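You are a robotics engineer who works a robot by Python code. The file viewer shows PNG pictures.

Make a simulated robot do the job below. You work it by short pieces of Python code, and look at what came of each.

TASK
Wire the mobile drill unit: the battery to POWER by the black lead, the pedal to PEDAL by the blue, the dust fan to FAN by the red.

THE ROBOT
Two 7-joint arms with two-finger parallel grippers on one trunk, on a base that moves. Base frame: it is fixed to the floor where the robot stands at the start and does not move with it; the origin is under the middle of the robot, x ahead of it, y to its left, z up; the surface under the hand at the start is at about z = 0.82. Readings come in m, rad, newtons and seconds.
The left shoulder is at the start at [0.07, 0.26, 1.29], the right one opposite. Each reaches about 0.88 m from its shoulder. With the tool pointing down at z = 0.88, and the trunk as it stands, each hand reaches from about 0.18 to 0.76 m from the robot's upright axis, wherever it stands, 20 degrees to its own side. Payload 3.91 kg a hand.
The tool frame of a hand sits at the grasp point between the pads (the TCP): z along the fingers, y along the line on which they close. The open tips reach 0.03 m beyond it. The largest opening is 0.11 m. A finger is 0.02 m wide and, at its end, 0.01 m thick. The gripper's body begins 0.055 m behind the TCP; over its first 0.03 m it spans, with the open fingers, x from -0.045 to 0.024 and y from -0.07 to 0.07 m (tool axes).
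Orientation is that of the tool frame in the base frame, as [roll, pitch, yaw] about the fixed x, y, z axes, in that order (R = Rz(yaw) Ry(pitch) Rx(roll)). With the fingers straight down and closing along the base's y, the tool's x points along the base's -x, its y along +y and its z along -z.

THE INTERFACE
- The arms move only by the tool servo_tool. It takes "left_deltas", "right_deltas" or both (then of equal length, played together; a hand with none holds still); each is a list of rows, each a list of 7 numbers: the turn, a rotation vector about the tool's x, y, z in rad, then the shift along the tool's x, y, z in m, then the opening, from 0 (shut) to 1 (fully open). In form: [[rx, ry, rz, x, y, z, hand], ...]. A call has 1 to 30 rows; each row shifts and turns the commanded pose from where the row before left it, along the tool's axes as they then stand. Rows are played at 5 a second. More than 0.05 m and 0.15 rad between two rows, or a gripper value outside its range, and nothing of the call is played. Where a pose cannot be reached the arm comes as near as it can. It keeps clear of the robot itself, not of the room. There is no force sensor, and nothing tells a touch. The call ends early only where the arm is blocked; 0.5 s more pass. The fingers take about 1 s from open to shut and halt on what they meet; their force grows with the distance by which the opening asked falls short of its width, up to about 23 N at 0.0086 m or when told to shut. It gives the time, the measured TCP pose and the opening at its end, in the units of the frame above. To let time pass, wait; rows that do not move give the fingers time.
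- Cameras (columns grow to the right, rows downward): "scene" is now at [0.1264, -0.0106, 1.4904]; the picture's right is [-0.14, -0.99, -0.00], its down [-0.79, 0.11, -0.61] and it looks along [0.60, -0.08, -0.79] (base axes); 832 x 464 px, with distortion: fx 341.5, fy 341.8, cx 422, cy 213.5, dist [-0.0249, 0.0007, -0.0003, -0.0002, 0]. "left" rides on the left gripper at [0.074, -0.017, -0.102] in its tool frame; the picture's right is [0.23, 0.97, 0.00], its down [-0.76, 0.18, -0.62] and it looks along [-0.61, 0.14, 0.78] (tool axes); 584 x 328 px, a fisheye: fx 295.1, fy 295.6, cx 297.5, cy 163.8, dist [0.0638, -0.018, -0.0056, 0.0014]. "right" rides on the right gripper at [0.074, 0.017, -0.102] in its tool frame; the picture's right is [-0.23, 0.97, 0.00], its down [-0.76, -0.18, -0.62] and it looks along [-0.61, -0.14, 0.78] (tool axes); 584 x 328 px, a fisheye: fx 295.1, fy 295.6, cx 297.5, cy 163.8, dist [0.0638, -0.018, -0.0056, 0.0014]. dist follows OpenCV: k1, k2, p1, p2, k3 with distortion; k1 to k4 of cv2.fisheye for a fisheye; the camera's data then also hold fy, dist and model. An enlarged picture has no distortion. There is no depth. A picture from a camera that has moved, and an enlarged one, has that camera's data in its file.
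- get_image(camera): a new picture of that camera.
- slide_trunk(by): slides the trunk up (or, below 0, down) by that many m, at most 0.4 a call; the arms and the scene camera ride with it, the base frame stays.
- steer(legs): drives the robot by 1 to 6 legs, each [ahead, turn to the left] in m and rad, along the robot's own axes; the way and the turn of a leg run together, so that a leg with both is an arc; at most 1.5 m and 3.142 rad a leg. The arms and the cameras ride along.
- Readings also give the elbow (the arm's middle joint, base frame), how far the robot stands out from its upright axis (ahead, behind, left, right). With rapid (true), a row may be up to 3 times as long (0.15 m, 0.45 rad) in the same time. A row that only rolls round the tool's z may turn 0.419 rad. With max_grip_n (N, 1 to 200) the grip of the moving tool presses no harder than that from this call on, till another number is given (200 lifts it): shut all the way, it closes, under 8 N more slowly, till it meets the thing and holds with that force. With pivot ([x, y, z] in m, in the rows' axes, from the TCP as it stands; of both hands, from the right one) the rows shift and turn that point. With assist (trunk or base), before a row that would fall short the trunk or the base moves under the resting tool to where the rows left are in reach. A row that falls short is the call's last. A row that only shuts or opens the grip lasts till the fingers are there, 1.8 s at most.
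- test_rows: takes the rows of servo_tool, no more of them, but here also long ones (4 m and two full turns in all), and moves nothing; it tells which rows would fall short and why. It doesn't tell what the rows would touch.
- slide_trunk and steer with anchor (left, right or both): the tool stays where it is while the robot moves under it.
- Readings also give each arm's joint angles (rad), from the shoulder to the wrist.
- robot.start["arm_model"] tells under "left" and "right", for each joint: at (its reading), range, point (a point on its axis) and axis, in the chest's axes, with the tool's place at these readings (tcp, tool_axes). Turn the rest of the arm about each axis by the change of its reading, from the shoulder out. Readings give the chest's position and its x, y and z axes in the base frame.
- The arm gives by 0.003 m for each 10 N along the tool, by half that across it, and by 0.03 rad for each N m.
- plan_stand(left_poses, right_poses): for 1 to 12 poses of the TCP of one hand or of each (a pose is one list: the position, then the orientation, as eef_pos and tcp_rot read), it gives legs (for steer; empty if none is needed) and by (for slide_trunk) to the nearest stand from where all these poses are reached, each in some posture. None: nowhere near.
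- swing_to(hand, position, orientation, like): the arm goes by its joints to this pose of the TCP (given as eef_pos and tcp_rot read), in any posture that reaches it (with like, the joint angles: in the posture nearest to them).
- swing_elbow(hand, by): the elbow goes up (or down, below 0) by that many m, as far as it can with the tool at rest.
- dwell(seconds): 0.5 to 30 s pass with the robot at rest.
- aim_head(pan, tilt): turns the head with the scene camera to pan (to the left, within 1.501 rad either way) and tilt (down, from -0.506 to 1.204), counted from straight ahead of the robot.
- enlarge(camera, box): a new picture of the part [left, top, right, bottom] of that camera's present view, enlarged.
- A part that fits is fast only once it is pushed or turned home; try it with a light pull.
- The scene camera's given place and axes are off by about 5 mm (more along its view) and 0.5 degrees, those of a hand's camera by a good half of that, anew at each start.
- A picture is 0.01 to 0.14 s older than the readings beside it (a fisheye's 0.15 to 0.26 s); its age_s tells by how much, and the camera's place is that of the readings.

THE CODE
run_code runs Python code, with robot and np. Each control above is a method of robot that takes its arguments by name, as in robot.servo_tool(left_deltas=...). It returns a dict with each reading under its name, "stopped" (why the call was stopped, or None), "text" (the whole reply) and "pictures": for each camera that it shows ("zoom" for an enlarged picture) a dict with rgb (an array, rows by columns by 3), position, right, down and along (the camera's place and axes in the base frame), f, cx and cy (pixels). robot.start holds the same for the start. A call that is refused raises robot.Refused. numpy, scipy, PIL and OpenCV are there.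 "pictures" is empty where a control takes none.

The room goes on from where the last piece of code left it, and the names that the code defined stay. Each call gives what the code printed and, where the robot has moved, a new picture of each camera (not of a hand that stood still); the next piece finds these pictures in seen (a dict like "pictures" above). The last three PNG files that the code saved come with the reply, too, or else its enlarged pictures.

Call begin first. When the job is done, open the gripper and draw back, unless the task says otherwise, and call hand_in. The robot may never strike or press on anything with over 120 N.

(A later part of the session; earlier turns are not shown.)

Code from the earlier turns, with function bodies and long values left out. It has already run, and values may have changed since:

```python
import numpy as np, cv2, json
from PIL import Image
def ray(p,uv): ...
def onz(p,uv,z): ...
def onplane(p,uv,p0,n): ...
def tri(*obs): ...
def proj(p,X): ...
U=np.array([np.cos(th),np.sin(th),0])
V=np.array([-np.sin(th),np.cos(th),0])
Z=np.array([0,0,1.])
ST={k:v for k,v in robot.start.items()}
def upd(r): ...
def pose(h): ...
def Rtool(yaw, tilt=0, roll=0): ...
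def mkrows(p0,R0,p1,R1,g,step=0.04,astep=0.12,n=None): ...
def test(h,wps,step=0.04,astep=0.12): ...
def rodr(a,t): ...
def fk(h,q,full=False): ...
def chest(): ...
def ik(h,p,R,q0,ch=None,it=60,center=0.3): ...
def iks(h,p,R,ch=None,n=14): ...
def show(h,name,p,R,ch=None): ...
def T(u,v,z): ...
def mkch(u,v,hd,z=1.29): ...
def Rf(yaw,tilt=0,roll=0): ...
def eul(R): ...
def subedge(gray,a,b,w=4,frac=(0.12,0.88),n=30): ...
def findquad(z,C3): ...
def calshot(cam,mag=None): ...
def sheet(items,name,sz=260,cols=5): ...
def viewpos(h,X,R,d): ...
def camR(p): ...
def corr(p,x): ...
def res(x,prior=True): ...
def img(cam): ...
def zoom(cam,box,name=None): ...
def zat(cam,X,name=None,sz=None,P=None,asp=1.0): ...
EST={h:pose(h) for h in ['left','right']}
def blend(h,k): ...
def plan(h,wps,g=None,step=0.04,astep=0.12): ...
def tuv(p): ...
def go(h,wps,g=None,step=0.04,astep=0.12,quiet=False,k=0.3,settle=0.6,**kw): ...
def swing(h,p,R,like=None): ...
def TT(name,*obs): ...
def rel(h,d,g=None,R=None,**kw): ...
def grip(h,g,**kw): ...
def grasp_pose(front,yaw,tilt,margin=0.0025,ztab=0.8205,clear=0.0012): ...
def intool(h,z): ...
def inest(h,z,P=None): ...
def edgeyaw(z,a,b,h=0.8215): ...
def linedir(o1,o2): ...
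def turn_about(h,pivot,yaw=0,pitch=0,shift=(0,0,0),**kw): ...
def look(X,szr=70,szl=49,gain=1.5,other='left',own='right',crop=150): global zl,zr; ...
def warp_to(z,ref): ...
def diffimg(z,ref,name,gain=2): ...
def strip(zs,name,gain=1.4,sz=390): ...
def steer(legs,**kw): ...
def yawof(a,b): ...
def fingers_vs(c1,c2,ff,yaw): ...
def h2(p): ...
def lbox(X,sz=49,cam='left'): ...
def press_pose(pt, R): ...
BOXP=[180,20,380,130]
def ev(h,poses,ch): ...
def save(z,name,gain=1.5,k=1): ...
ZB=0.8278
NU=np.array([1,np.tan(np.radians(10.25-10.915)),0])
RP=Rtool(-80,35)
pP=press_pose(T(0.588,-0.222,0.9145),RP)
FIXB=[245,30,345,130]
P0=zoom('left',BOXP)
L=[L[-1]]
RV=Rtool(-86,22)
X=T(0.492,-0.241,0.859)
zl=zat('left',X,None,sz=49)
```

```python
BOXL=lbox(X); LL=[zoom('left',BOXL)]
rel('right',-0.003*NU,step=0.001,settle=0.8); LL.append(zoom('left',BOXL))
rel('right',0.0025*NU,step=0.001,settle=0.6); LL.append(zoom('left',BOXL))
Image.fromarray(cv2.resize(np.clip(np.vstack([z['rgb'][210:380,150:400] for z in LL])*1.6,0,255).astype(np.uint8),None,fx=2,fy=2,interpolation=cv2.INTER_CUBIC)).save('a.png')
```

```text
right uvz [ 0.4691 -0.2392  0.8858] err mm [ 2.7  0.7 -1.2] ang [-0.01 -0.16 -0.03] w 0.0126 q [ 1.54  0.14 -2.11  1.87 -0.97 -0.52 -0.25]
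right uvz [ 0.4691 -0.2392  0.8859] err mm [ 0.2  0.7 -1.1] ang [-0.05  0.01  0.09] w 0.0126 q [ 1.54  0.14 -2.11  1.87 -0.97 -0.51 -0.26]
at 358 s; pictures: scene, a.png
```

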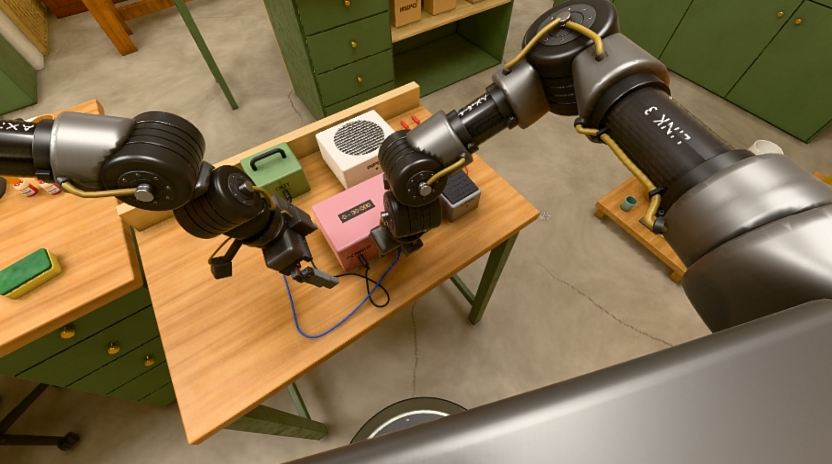

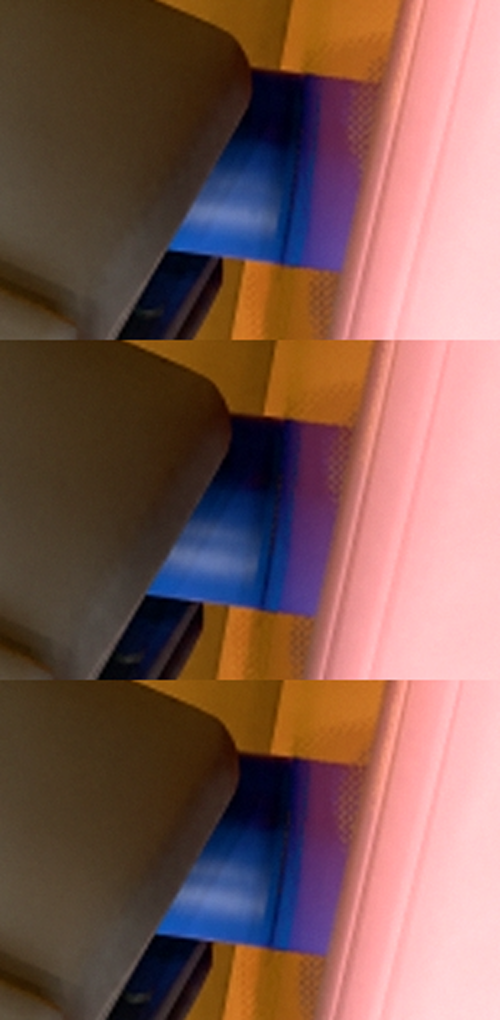

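```python
grip('right',0.28); blend('right',0.5)
rel('right',(-0.006,0,0.03),step=0.01)
rel('right',(0.0,-0.02,0.10),step=0.025,k=0.3)
go('left',[(T(0.50,0.05,1.05),Rtool(-90,25)),(T(0.47,0.18,1.08),Rtool(-115,25))])
steer([[0,0.66],[0.06,0]])
upd(robot.aim_head(pan=-0.40,tilt=0.95))
print(tuv(pose('right')[0]))
go('right',[(T(0.58,-0.25,1.06),Rf(30,20))])
zs=zat('scene',T(0.62,-0.05,0.826),'c.png',sz=140,asp=1.8)
```

```text
right width 0.0307
right uvz [ 0.4636 -0.2407  0.9167] err mm [ 0.5 -1.2  0.3] ang [-0.02  0.01  0.04] w 0.0307 q [ 1.61  0.15 -2.08  1.95 -1.03 -0.48 -0.18]
right uvz [ 0.462  -0.2603  1.0134] err mm [-1.2 -0.8 -3. ] ang [-0.02  0.01  0.04] w 0.0307 q [ 1.82  0.23 -1.98  2.09 -1.12 -0.3  -0.1 ]
left uvz [0.47   0.1824 1.0816] err mm [0.  2.4 1.6] ang [-0.11 -0.15  0.18] w 0.1099 q [ 2.16  1.27 -2.13  2.35 -1.13  0.43  0.85]
base [0.0901, 0.0135, 0.528] [ 0.0935 -0.0017  1.2862]
[0.5727 0.0816 1.0153]
time_s: 374.2
left_eef_pos: [0.2127, 0.478, 1.0796]
left_tcp_rot: [3.139, 0.437, 1.819]
left_grip_width: 0.1099
left_joint angles: [2.176, 1.264, -2.161, 2.347, -1.119, 0.426, 0.845]
left_elbow: [-0.05, 0.6404, 1.3505]
right_eef_pos: [0.5966, -0.0419, 1.0445]
right_tcp_rot: [-3.141, -0.344, 0.627]
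right_grip_width: 0.0307
right_joint angles: [2.236, 0.707, -2.557, 2.512, -0.826, -0.417, -0.155]
right_elbow: [0.6184, -0.2491, 1.4493]
right hand out of reach, approached as far as the arm can: row 7 (row 7: joint 3, 4 at its end (1 is at the shoulder); short by 0.025 m and 0.035 rad)
right joints allow a turn about the tool's z of: [3.142, -2.793]
trunk travel left (down, up): [-0.797, 0.143]
robot x, y, heading: [0.0901, 0.0135, 0.528]
stands out: [0.465, 0.284, 0.689, 0.572]
chest position: [0.0912, 0.0149, 1.2865]
chest axes: [[0.8633, 0.5048, -0.0008], [-0.5048, 0.8633, -0.0006], [0.0004, 0.0009, 1.0]]
head pan, tilt: [-0.398, 0.951]
right uvz [ 0.5783 -0.1555  1.0453] err mm [ -1.7  94.5 -14.7] ang [-0.13  0.26  5.94] w 0.0307 q [ 2.24  0.71 -2.56  2.51 -0.83 -0.42 -0.16]
Traceback (most recent call last):
  File "code76", line 9, in <module>
    go('right',[(T(0.58,-0.25,1.06),Rf(30,20))])
    ~~^^^^^^^^^^^^^^^^^^^^^^^^^^^^^^^^^^^^^^^^^^
  File "code14", line 37, in go
    else: EST[h]=(pm,Rm); raise RuntimeError('move ended early')
                          ^^^^^^^^^^^^^^^^^^^^^^^^^^^^^^^^^^^^^^
RuntimeError: move ended early
at 375 s; pictures: scene, right, left
```

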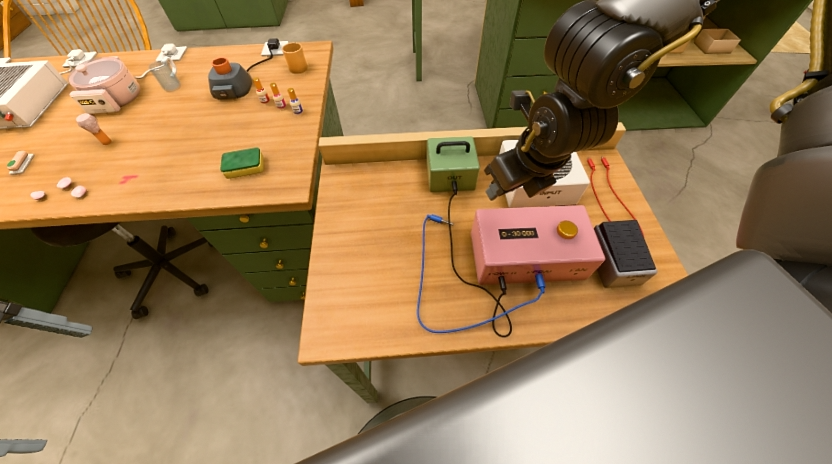

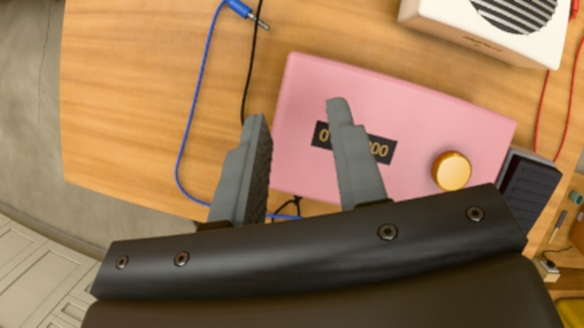

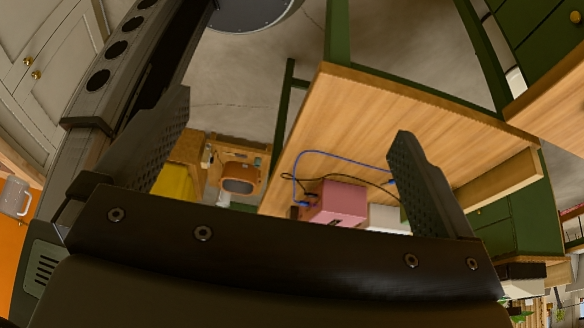

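```python
zs=zat('scene',T(0.62,-0.06,0.826),'c.png',sz=90,asp=1.8)
```

```text
at 375 s; pictures: c.png
```

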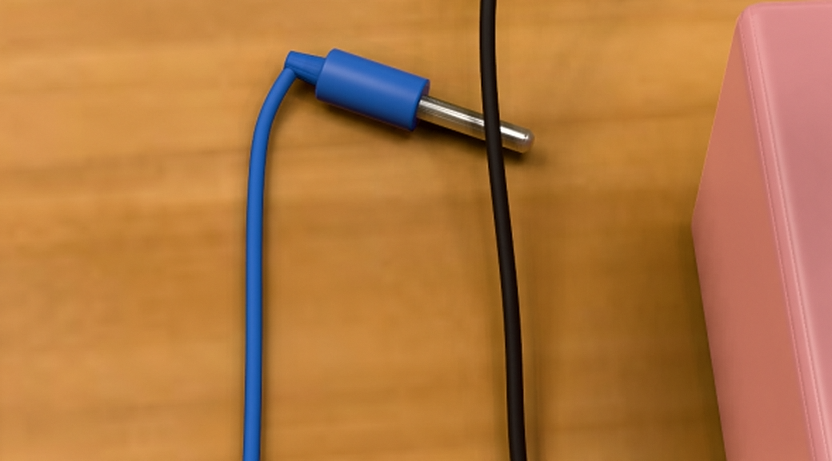

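```python
f=onz(zs,(421,106),ZB); b=onz(zs,(324,74),ZB); t=onz(zs,(534,143),ZB); yaw=yawof(t,b); print(tuv(f),tuv(b),tuv(t),yaw)
pg,Rg=grasp_pose(f,yaw,20,margin=0.0042)
print(ik('right',pg,Rg,[1.4,0.3,-2,1.3,-1,-0.3,2.0]))
wp=[(T(0.62,-0.08,1.02),Rf(10,20)),(pg+0.15*Z,Rf(-40,20)),(pg+0.11*Z,Rg)]
test('right',wp)
go('right',wp,g=0.28)
go('right',[(pg+0.02*Z,Rg)],step=0.02)
zr=zat('right',f,'a.png',sz=130); zs=zat('scene',f+0.01*Z,'c.png',sz=80,asp=1.5)
```

```text
[ 0.655  -0.064   0.8278] [ 0.6662 -0.0406  0.8278] [ 0.6423 -0.0908  0.8278] -104.56908789151824
(array([ 1.5053,  0.1458, -2.263 ,  1.1928, -1.2271,  0.2851,  1.8384]), np.float64(2.543523035665844e-16), array([1.4618, 0.5472, 0.3027, 1.1579, 0.2389, 1.722 , 1.1636]))
22 every row is in reach
right uvz [ 0.6662 -0.0403  0.9621] err mm [ 0.9  2.2 -0.7] ang [-0.14  0.13  0.03] w 0.0307 q [ 1.74  0.19 -2.24  1.41 -1.31  0.4   1.91]
right uvz [ 0.6656 -0.0409  0.8729] err mm [0.3 1.6 0.1] ang [-0.14  0.13  0.09] w 0.0307 q [ 1.57  0.14 -2.33  1.26 -1.18  0.34  1.89]
at 382 s; pictures: scene, right, a.png, c.png
```

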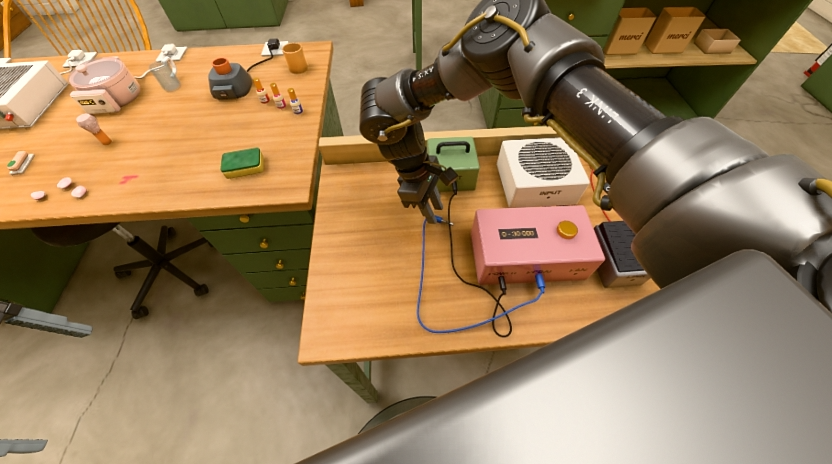

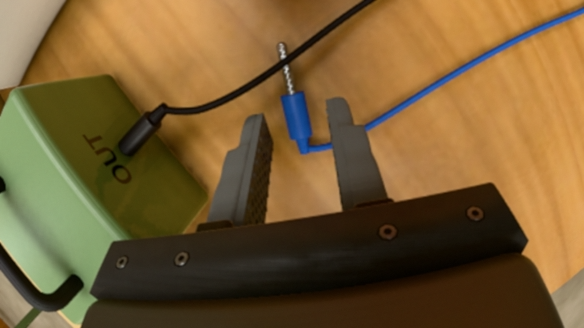

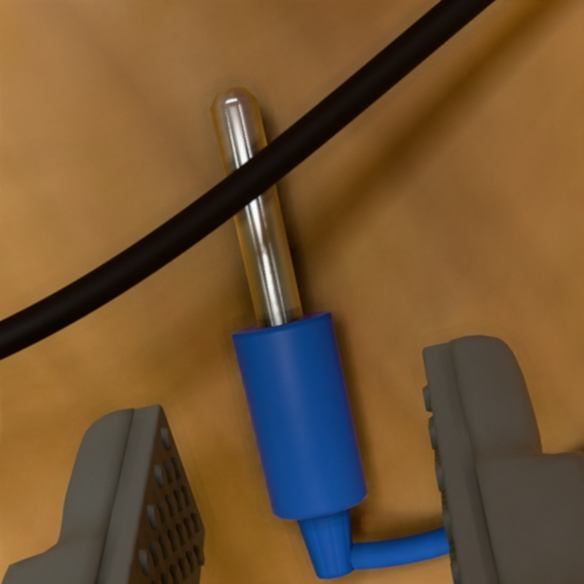

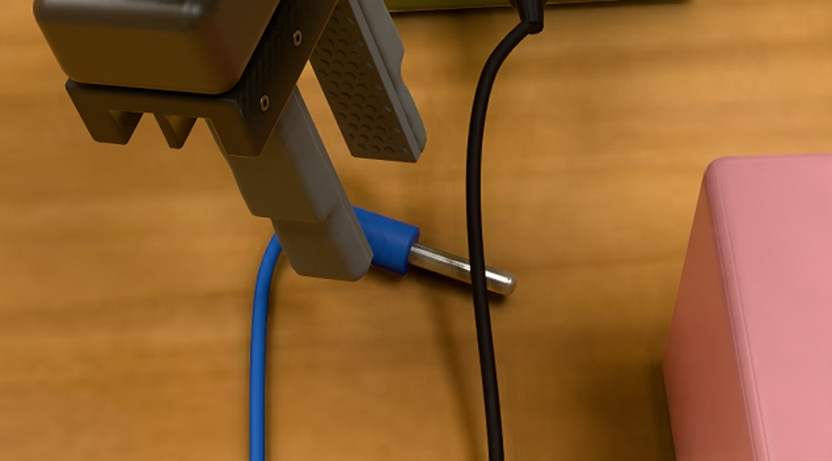

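```python
c1=TT('c1',(zr,(160,405)),(zs,(416,162))); c2=TT('c2',(zr,(423,348)),(zs,(373,252))); ff=TT('front',(zr,(282,323)),(zs,(411,252))); tt=TT('tip',(zr,(232,90)),(zs,(514,286)))
m,dd,ss=fingers_vs(c1,c2,ff,yaw); print(yawof(tt,ff),np.linalg.norm(tt-ff))
p,R=EST['right']; sh=-(m@ss+0.0003)*ss+(-0.0042-m@dd)*dd; dz=min(m[2]-0.0012,0.0212); print(dz)
go('right',[(p-0.012*Z+sh,R),(p-dz*Z+sh,R)],step=0.004,k=0)
z0=zoom('right',[225,20,355,150])
grip('right',0.0)
z1=zoom('right',[225,20,355,150])
rel('right',(-0.008,0.025,0.003),step=0.006)
rel('right',(-0.01,0.005,0.04),step=0.008)
z2=zoom('right',[225,20,355,150]); strip([z0,z1,z2],'a.png',sz=500)
```

```text
c1 uvz [ 0.6728 -0.0657  0.8447] [0.0003, 0.0003]
c2 uvz [ 0.6432 -0.0518  0.8464] [0.0001, 0.0001]
front uvz [ 0.6575 -0.0639  0.8244] [0.0002, 0.0002]
tip uvz [ 0.6446 -0.0906  0.8246] [0.0001, 0.0001]
corner mid rel. to plug front mm: along -4.9 side -1.8 z 21.2
-104.9239926998095 0.02959543605344589
0.019984776230735003
right uvz [ 0.6684 -0.0403  0.8527] err mm [ 1.9  3.  -0.2] ang [-0.1   0.09  0.06] w 0.0307 q [ 1.52  0.13 -2.3   1.18 -1.2   0.32  1.84]
right width 0.0125
right uvz [ 0.6611 -0.0171  0.8569] err mm [2.7 1.2 1. ] ang [-0.1   0.09  0.06] w 0.0125 q [ 1.52  0.08 -2.28  1.16 -1.22  0.34  1.86]
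right uvz [ 0.6488 -0.0104  0.8953] err mm [ 0.3  2.8 -0.6] ang [-0.1   0.09  0.06] w 0.0125 q [ 1.59  0.11 -2.22  1.28 -1.28  0.33  1.93]
at 390 s; pictures: scene, right, a.png
```

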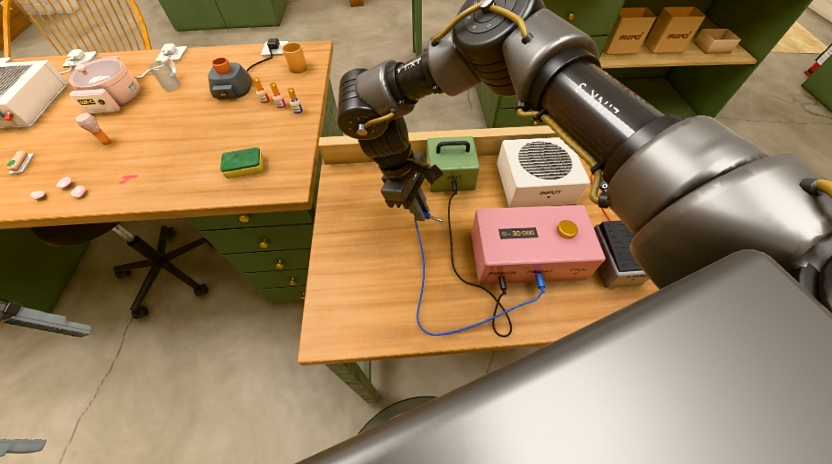

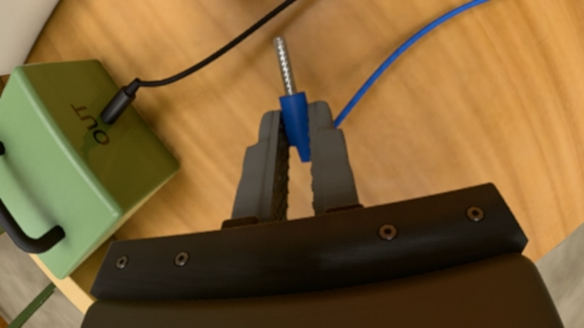

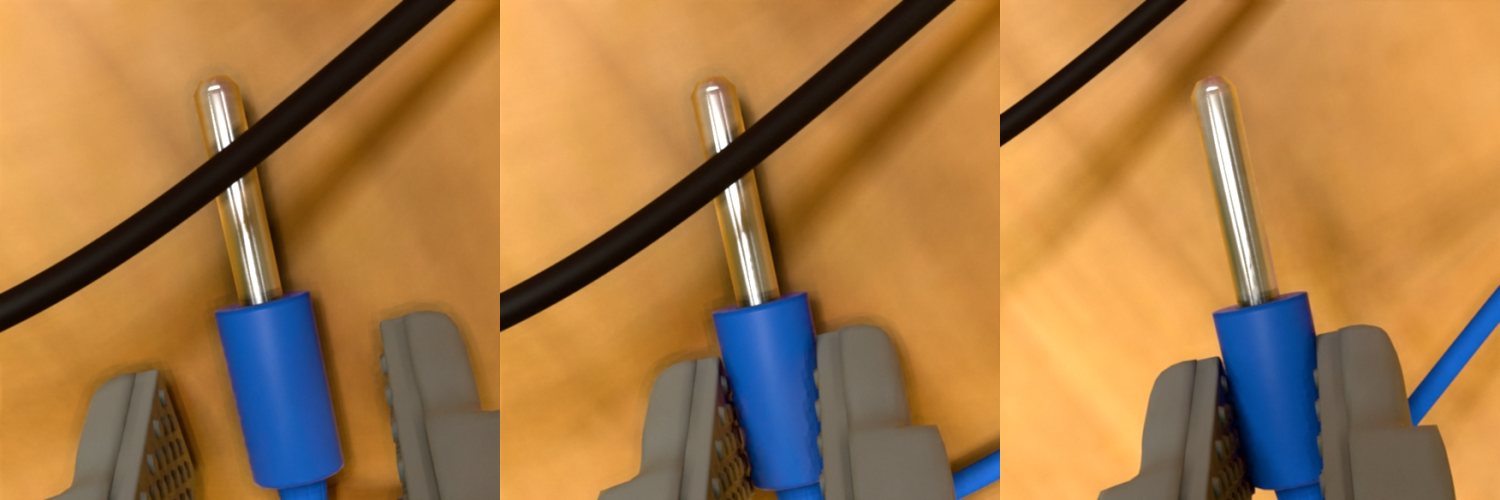

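```python
pa=T(0.555,-0.075,0.975); Ra=Rf(8,20)
for u,v,hd in [(0.094,0,30),(0.04,-0.02,30),(0.04,-0.02,10),(0.04,-0.02,0)]:
    print(ev('right',[(pa,Ra),(T(0.46,-0.17,0.97),Rf(11,20))],mkch(u,v,hd)))
go('right',[(T(0.61,-0.02,0.945),Rf(-80,20)),(pa,Ra)],step=0.015,astep=0.09)
r=steer([[-0.06,0],[0,-0.50]],anchor='right')
go('right',[(T(0.48,-0.13,0.975),Rf(11,20)),(T(0.42,-0.21,0.96),Rf(11,20)),(T(0.41,-0.28,0.95),Rf(11,20))],step=0.012,astep=0.07)
r=steer([[0,-0.30]],anchor='right')
upd(robot.aim_head(pan=-0.15,tilt=0.95))
zs=zat('scene',T(0.50,-0.27,0.85),'c.png',sz=260,asp=1.6)
```

```text
0.12(j4 q7  0.8)   --             
 0.31(j5 q7  0.6)   --             
 0.37(j5 q7  0.2)  0.20(j4 q7  0.5)
 0.25(j2 q7  0.1)  0.37(j4 q7  0.3)
right uvz [ 0.5555 -0.0733  0.9743] err mm [ 0.5  1.7 -0.7] ang [ 0.19  0.03 -0.14] w 0.0125 q [ 1.85  0.27 -2.3   2.39 -1.18 -0.5   0.85]
base [0.0396, -0.0145, 0.037] [ 0.0357 -0.023   1.2817]
right uvz [ 0.4085 -0.2818  0.9472] err mm [-1.5 -1.8 -2.8] ang [-0.01 -0.11  0.1 ] w 0.0125 q [ 1.71  0.42 -2.22  2.38 -1.1  -0.67  0.13]
base [0.0416, -0.016, -0.261] [ 0.0361 -0.0219  1.2874]
at 415 s; pictures: scene, right, left, c.png
```

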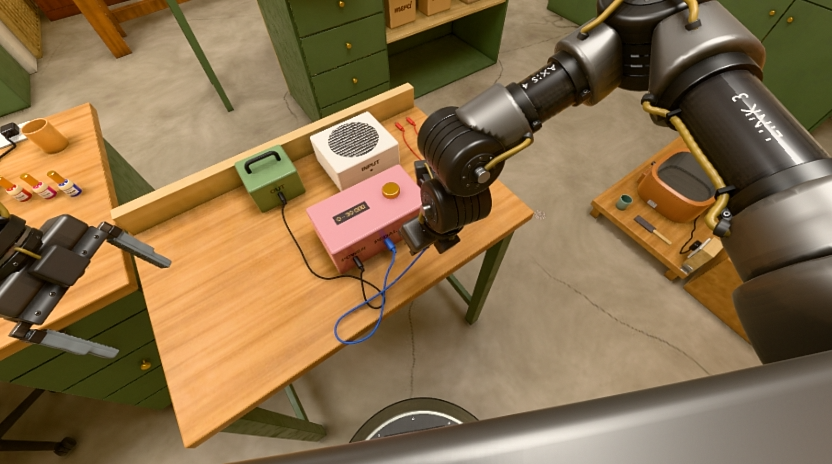

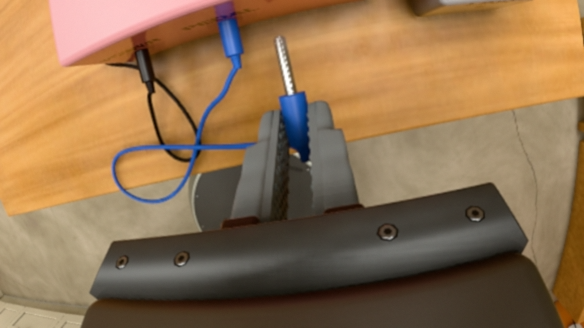

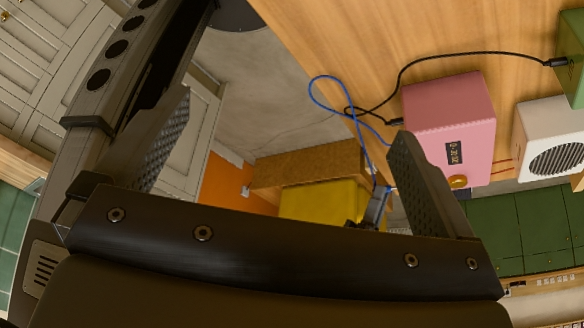

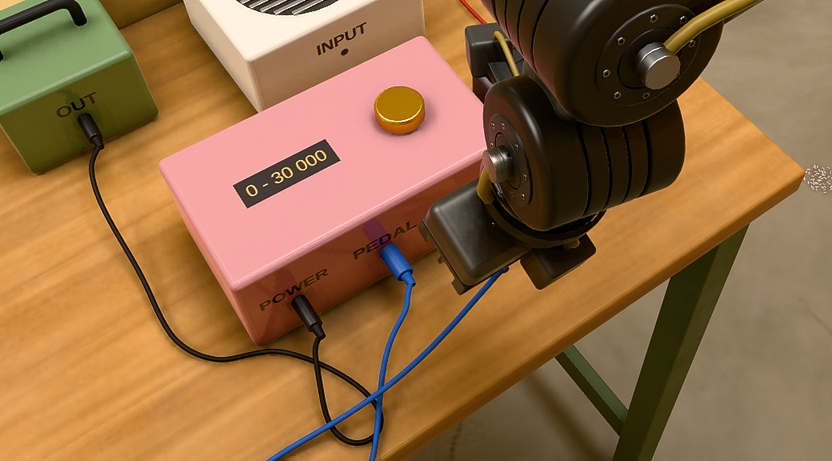

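```python
LNK=T(0.472,-0.426,0.856); TIPB=Rf(0,20).T@np.array([0.0555,0,-0.0257])
Ri=Rf(11,20); ppre=LNK-0.018*U-Ri@TIPB; print(tuv(ppre))
go('right',[(T(0.40,-0.36,0.93),Ri),(ppre+0.025*Z,Ri),(ppre,Ri)],step=0.012,astep=0.07)
for yw,tl,d in [(-68,25,0.34),(-72,25,0.34),(-75,20,0.34),(-75,25,0.38)]:
    RV=Rtool(yw,tl); pv=viewpos('left',LNK,RV,d)+0.025*Z; print(tuv(pv),ev('left',[(pv,RV)],chest()))
for yw,tl in [(-78,35),(-78,45),(-65,35)]:
    print(ev('left',[(T(.615,-.41,.90),Rtool(yw,tl))],chest()))
zs=zat('scene',T(0.52,-0.42,0.87),'c.png',sz=110,asp=1.4)
```

```text
[ 0.3985 -0.4261  0.8817]
right uvz [ 0.4007 -0.4258  0.8835] err mm [2.2 0.3 1.8] ang [ 0.04 -0.05 -0.1 ] w 0.0125 q [ 1.55  0.57 -2.16  1.94 -0.75 -0.48 -0.81]
[ 0.4053 -0.2462  0.9736]  0.47(j2 q7  2.5)
[ 0.418  -0.242   0.9736]  0.51(j4 q7  2.4)
[ 0.4283 -0.2482  0.9897]  0.49(j5 q7  2.3)
[ 0.4195 -0.2047  0.9917]  0.38(j4 q7  2.3)
 0.21(j2 q7  1.5)
 0.35(j2 q7  1.2)
 0.25(j2 q7  1.5)
at 419 s; pictures: scene, right, c.png
```

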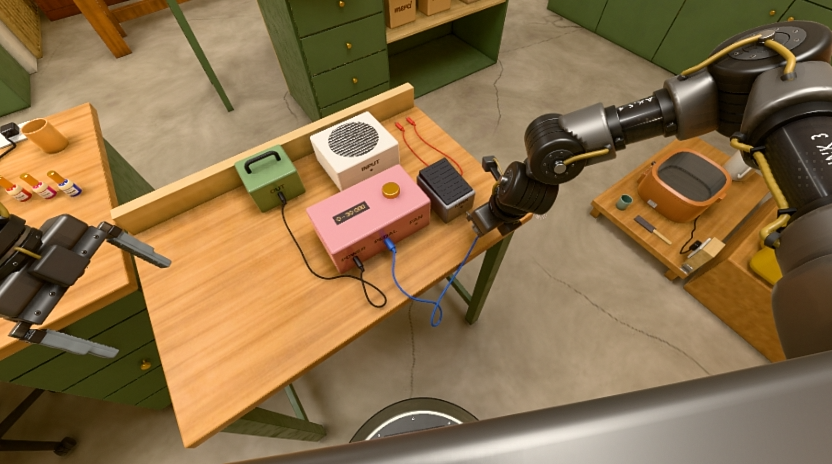

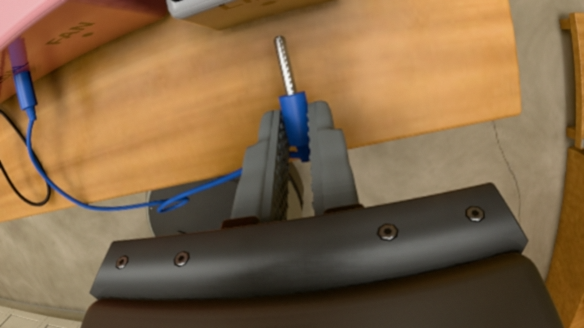

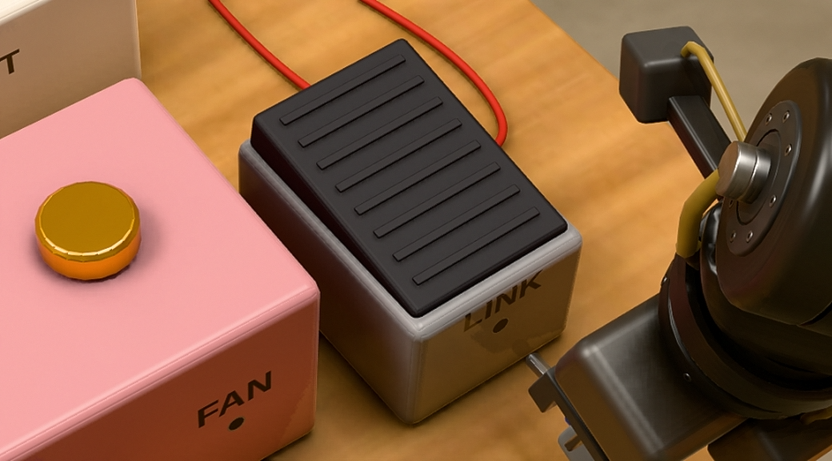

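```python
pb=onz(zs,(411,424),0.8215); print('FL bot',tuv(pb),'FR bot',tuv(onz(zs,(566,331),0.8215)))
tl_=onplane(zs,(418,331),pb+0.001*U,U); print('FL top',tuv(tl_),'FR top',tuv(onplane(zs,(579,236),pb+0.001*U,U)))
print('BL top',tuv(onz(zs,(241,147),tl_[2])),tuv(onplane(zs,(241,147),tl_,V)))
print('tread BL',tuv(onplane(zs,(256,117),tl_-0.003*V,V)),'tread FL',tuv(onplane(zs,(418,309),tl_-0.003*V,V)))
RV=Rtool(-70,25); pv=viewpos('left',LNK,RV,0.33)+0.025*Z
go('left',[(T(0.48,0.0,1.06),Rtool(-90,25)),(pv,RV)])
rel('right',(0.007,0,0),step=0.004,settle=1.0)
zr=zoom('right',[225,0,345,120],'a.png'); zl=zat('left',LNK-0.032*U,None,sz=80); save(zl,'b.png',k=2)
```

```text
FL bot [ 0.4722 -0.3858  0.8215] FR bot [ 0.4724 -0.4653  0.8215]
FL top [ 0.4732 -0.3856  0.8825] FR top [ 0.4732 -0.4628  0.8839]
BL top [ 0.5858 -0.3829  0.8825] [ 0.5899 -0.3856  0.877 ]
tread BL [ 0.5833 -0.3886  0.8987] tread FL [ 0.4777 -0.3886  0.8889]
left uvz [ 0.412  -0.2497  0.9677] err mm [-2.4  2.8 -1.4] ang [ 0.08 -0.    0.02] w 0.1099 q [ 1.68  0.04 -2.02  1.99 -0.85 -0.42  2.45]
right uvz [ 0.4065 -0.4254  0.8831] err mm [0.3 0.6 0.9] ang [ 0.03 -0.03 -0.07] w 0.0125 q [ 1.54  0.56 -2.15  1.91 -0.75 -0.46 -0.82]
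at 425 s; pictures: scene, right, left, a.png, b.png
```

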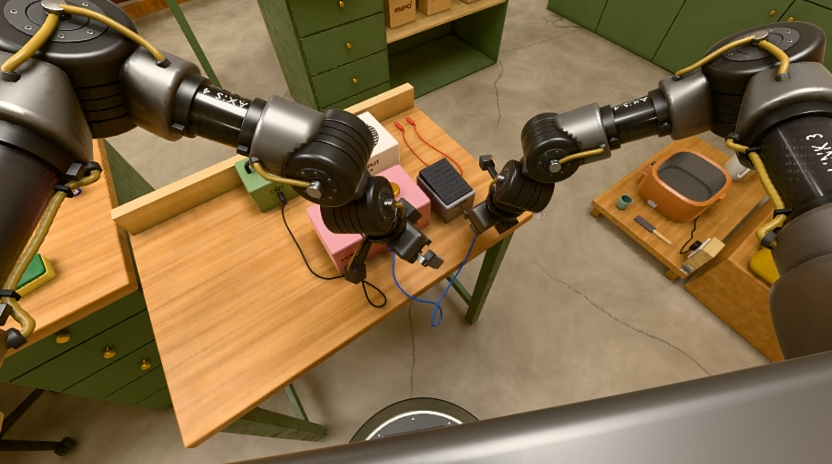

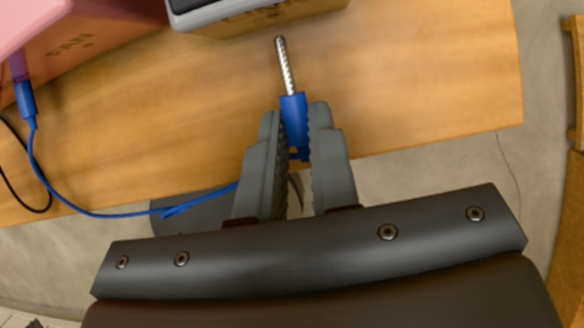

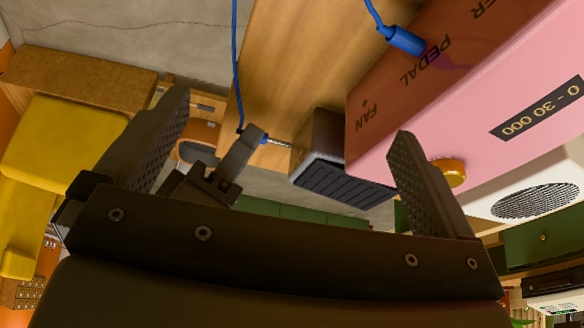

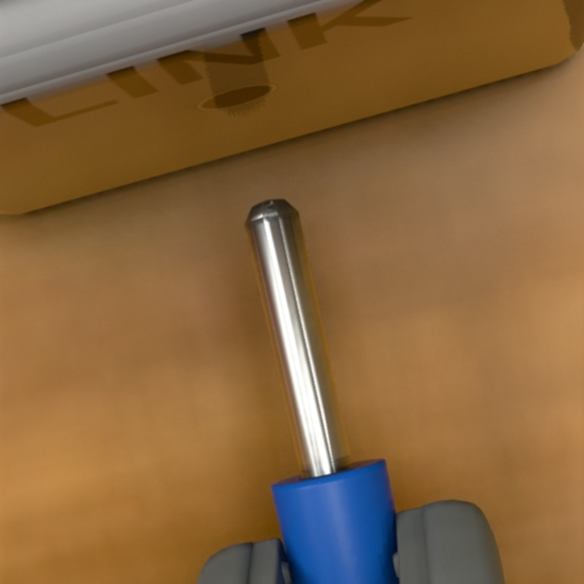

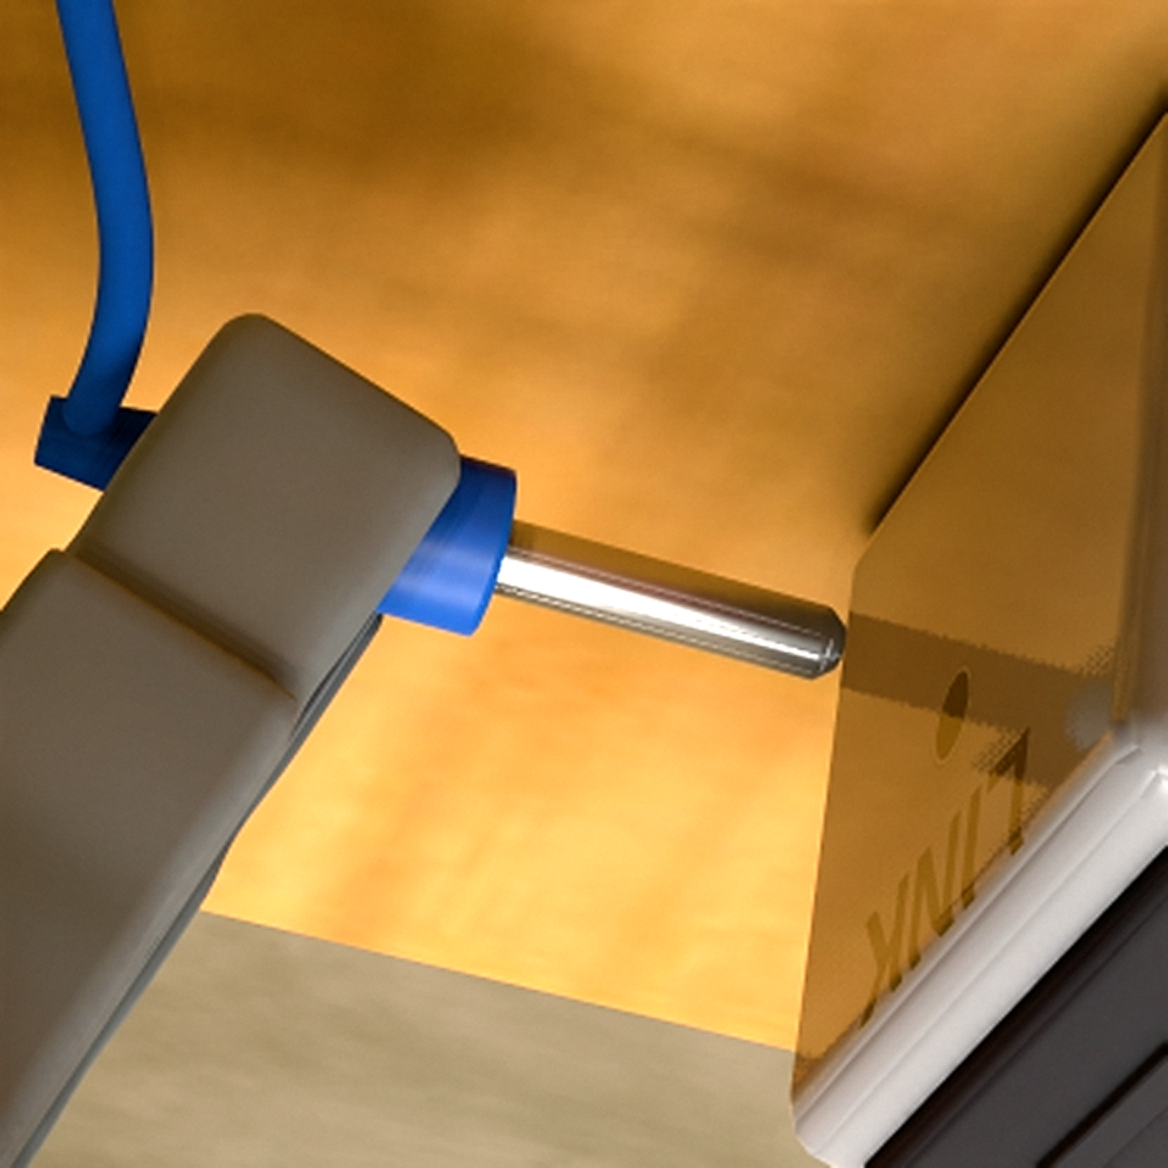

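```python
H=TT('hole',(zr,(235.5,98)),(zl,h2((952,715)))); tp=TT('tip',(zr,(270.5,202)),(zl,h2((842,648))))
off=tuv(H-tp); print('offset',off*1000)
d,yw,pt=linedir((zr,(270.5,202),(329,472)),(zl,h2((842,648)),h2((45,430)))); print(yw,pt)
print(linedir((zr,(270.5,202),(329,472)),(zl,h2((842,648)),h2((492,552)))))
e1=edgeyaw(zr,(22,213),(572,64)); print(e1,edgeyaw(zl,h2((1165,118)),h2((876,527))))
NU=np.array([1,np.tan(np.radians(e1[2]-10.915)),0])
turn_about('right',tp,yaw=e1[2]-yw,pitch=-pt,shift=off-0.004*NU,settle=1.0)
zr=zat('right',H-0.005*U,'a.png',sz=60); zl=zat('left',H-0.012*U,None,sz=49); save(zl,'b.png',k=2)
```

```text
hole uvz [ 0.4707 -0.4257  0.8581] [0.0005, 0.0005]
tip uvz [ 0.4609 -0.4265  0.8542] [0.0007, 0.0007]
offset [9.7766 0.7703 3.8977]
10.767110615388424 0.41200218194077864
(array([0.9824, 0.1867, 0.0079]), np.float64(10.762169703534312), np.float64(0.4550522873493047))
(array([ 0.4706, -0.3893,  0.8215]), array([ 0.4714, -0.4644,  0.8215]), np.float64(11.556900352202135)) (array([ 0.4726, -0.3915,  0.8215]), array([ 0.473 , -0.4579,  0.8215]), np.float64(11.332243310251158))
right uvz [ 0.4121 -0.4261  0.8866] err mm [-0.1 -0.1  0.1] ang [-0.14  0.21  0.01] w 0.0125 q [ 1.56  0.55 -2.15  1.9  -0.77 -0.43 -0.82]
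at 427 s; pictures: scene, right, a.png, b.png
```

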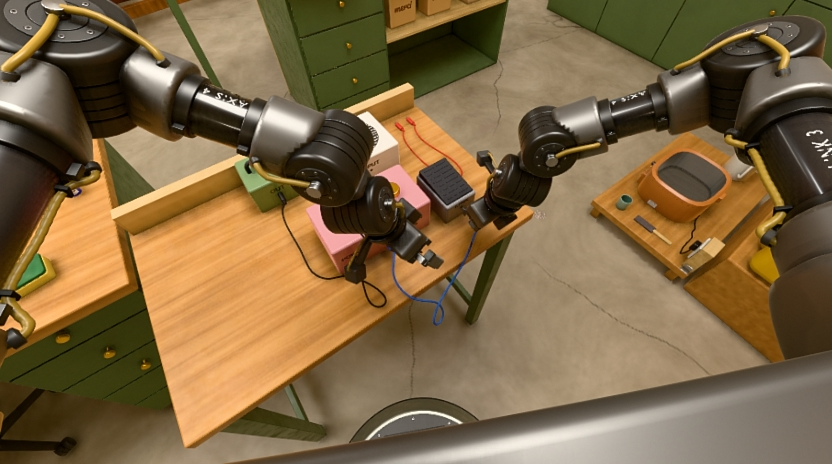

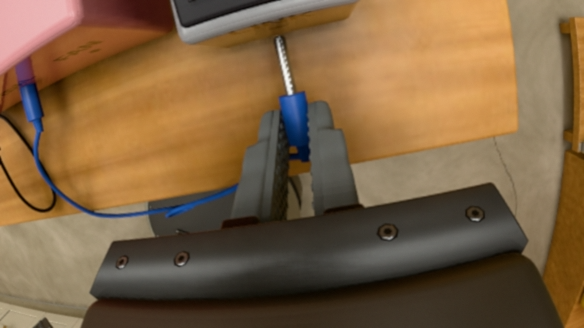

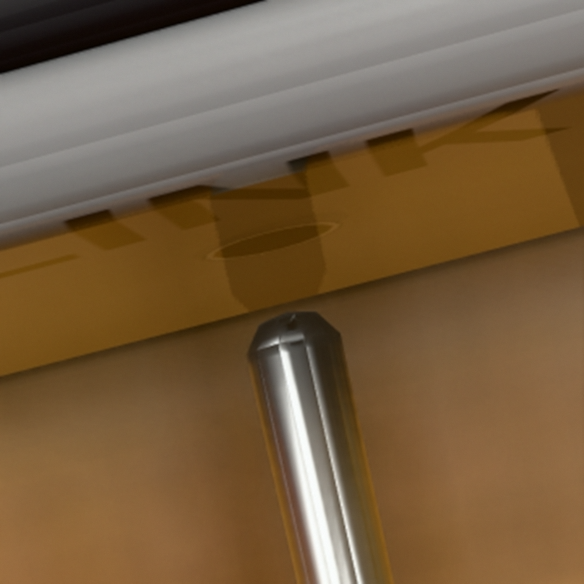

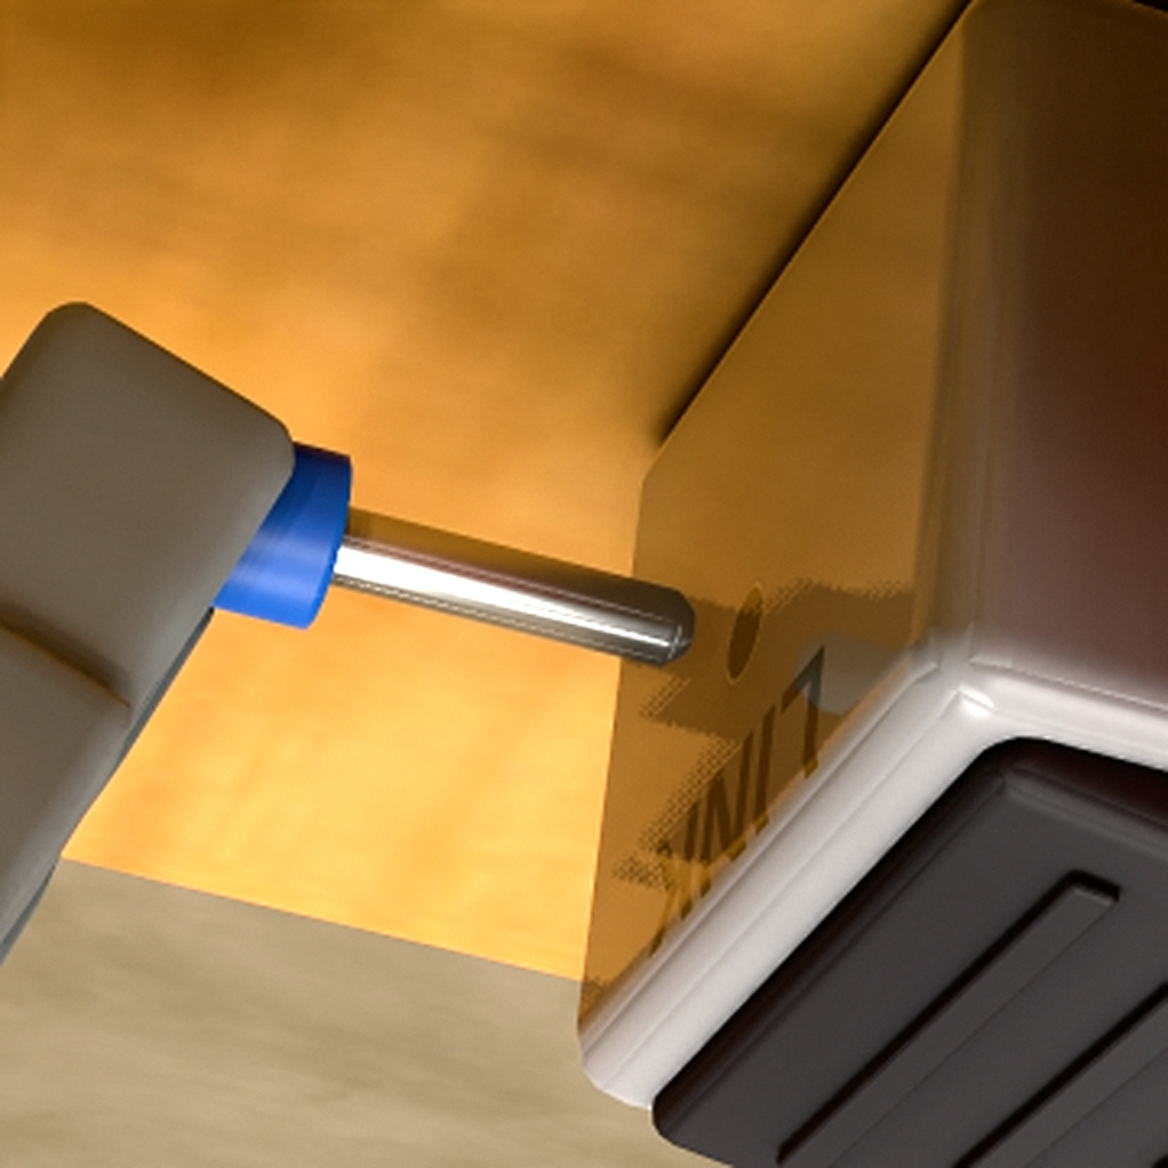

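```python
BOXL=lbox(H-0.012*U)
rel('right',0.002*NU+np.array([0,0,-0.0006]),step=0.001,settle=0.6); LL=[zoom('left',BOXL)]
rel('right',0.007*NU,step=0.001,settle=0.8)
LL.append(zoom('left',BOXL)); strip(LL,'a.png',sz=584)
```

```text
right uvz [ 0.4138 -0.4271  0.8884] err mm [-0.3 -1.1  2.5] ang [-0.14  0.21  0.01] w 0.0125 q [ 1.56  0.55 -2.14  1.89 -0.77 -0.43 -0.82]
right uvz [ 0.4207 -0.426   0.8866] err mm [-0.5 -0.   0.7] ang [-0.19  0.44  0.01] w 0.0125 q [ 1.55  0.53 -2.14  1.87 -0.77 -0.41 -0.83]
at 431 s; pictures: scene, right, a.png
```

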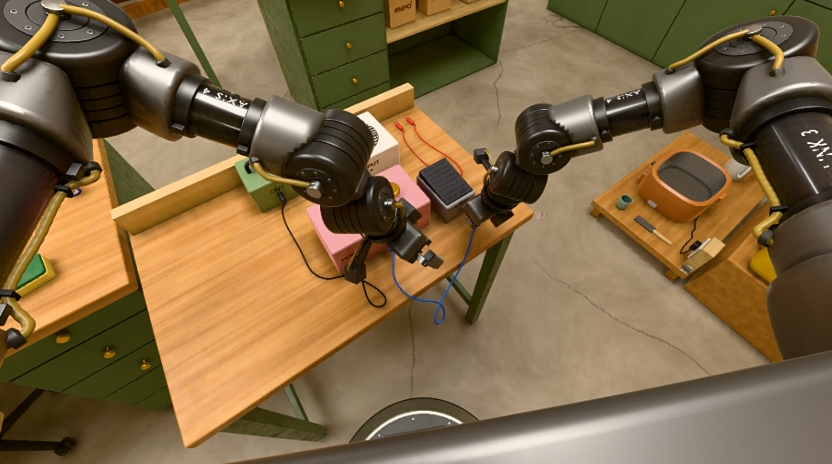

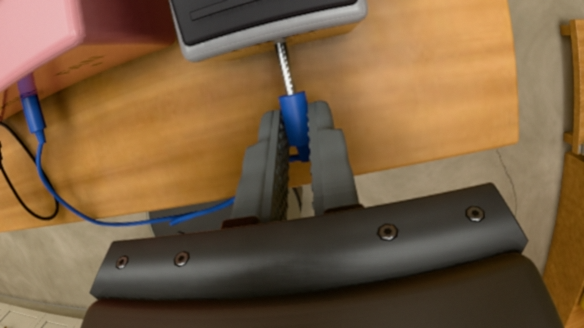

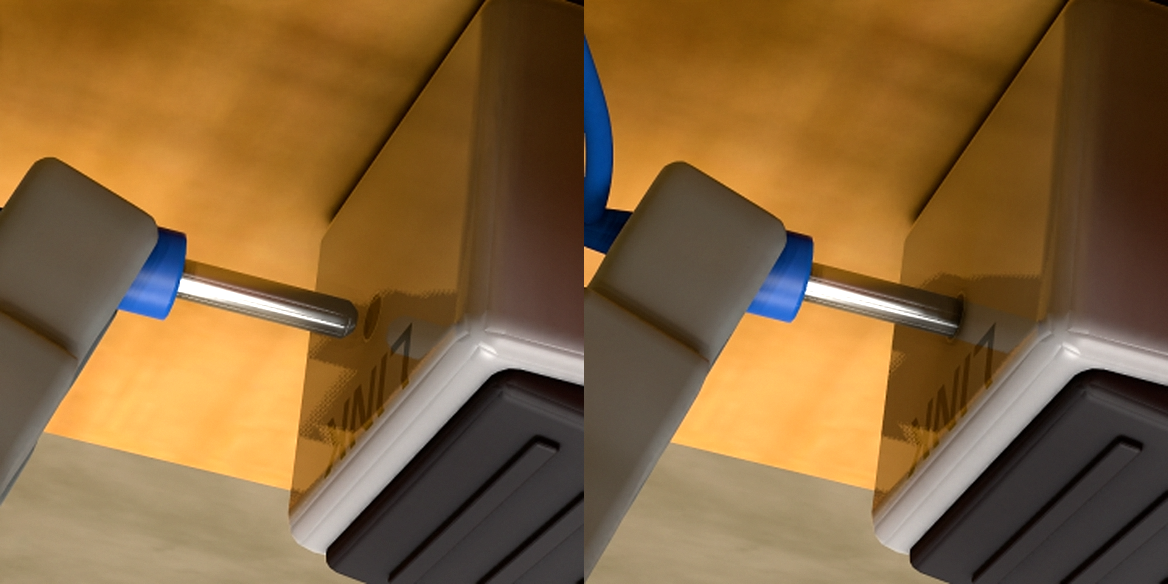

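```python
print(tuv(np.array(ST['chest position'])),ST['robot x, y, heading'])
def Rside(roll,tilt=0):  # closing along v, camera on the far side, wrist leaning to the left by roll
    return Rf(11.4,tilt,-roll)
print(Rside(20)[:,2]@V)
for hd in [-15,-22,-28,-33]:
    ch=mkch(0.036,-0.022,hd,1.287); s=''
    for roll in [0,15,25]:
        R=Rside(roll); s+=ev('left',[(T(0.602,-0.426,0.855)-0.03*R[:,2],R)],ch)+' '
    R=Rtool(-79,25); s+='| '+ev('left',[(T(0.61,-0.445,0.858)-0.03*R[:,2],R)],ch)
    RV=Rtool(-75,22); s+='| view '+ev('left',[(viewpos('left',LNK,RV,0.32)+0.025*Z,RV)],ch)
    s+='| R '+ev('right',[EST['right']],ch)
    print(hd,s)
```

```text
[ 0.0365 -0.0232  1.2883] [0.0416, -0.016, -0.261]
-0.3420079074111508
-15   --                --                --              |   --             | view  0.49(j2 q7  2.2)| R  0.57(j5 q7 -0.9)
-22   --                --               0.29(j2 q7 -0.1) |  0.16(j2 q7  1.7)| view  0.51(j5 q7  2.4)| R  0.58(j5 q7 -0.9)
-28   --               0.31(j2 q7  0.0)  0.52(j2 q7 -0.1) |  0.43(j2 q7  1.4)| view  0.42(j4 q7  2.4)| R  0.59(j5 q7 -1.0)
-33   --               0.51(j2 q7  0.0)  0.67(j2 q7  0.1) |  0.61(j2 q7  1.5)| view  0.33(j4 q7  2.5)| R  0.57(j2 q7 -1.1)
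at 431 s; pictures: none, as the robot has not moved
```

```python
rel('right',-0.016*NU,step=0.002,settle=0.5)
go('left',[(T(0.46,-0.12,1.04),Rtool(-65,22))])
steer([[0,-0.28]],anchor='right')
print(tuv(pose('left')[0]))
upd(robot.aim_head(pan=0.05,tilt=0.95))
RV=Rtool(-75,22); pv=viewpos('left',LNK,RV,0.32)+0.025*Z
go('left',[(pv,RV)]); upd(robot.dwell(seconds=0.6))
zr=zoom('right',[225,0,345,120],'a.png'); zl=zat('left',LNK-0.032*U,None,sz=80); save(zl,'b.png',k=2)
```

```text
right uvz [ 0.4057 -0.4259  0.8858] err mm [ 0.5  0.2 -0.1] ang [-0.15  0.27  0.07] w 0.0125 q [ 1.55  0.56 -2.14  1.92 -0.77 -0.45 -0.82]
left uvz [ 0.4569 -0.1199  1.039 ] err mm [-3.1  0.1 -1. ] ang [ 0.06 -0.01 -0.11] w 0.1099 q [ 1.89  0.38 -2.03  2.34 -0.92 -0.34  2.55]
base [0.0435, -0.0176, -0.538] [ 0.0362 -0.0227  1.2922]
[ 0.415  -0.2307  1.0394]
left uvz [ 0.4315 -0.2556  0.9702] err mm [-0.6  5.8 -3.2] ang [-0.02 -0.15 -0.04] w 0.1099 q [ 1.7   0.35 -2.07  2.16 -0.89 -0.45  2.48]
at 443 s; pictures: scene, right, left, a.png, b.png
```

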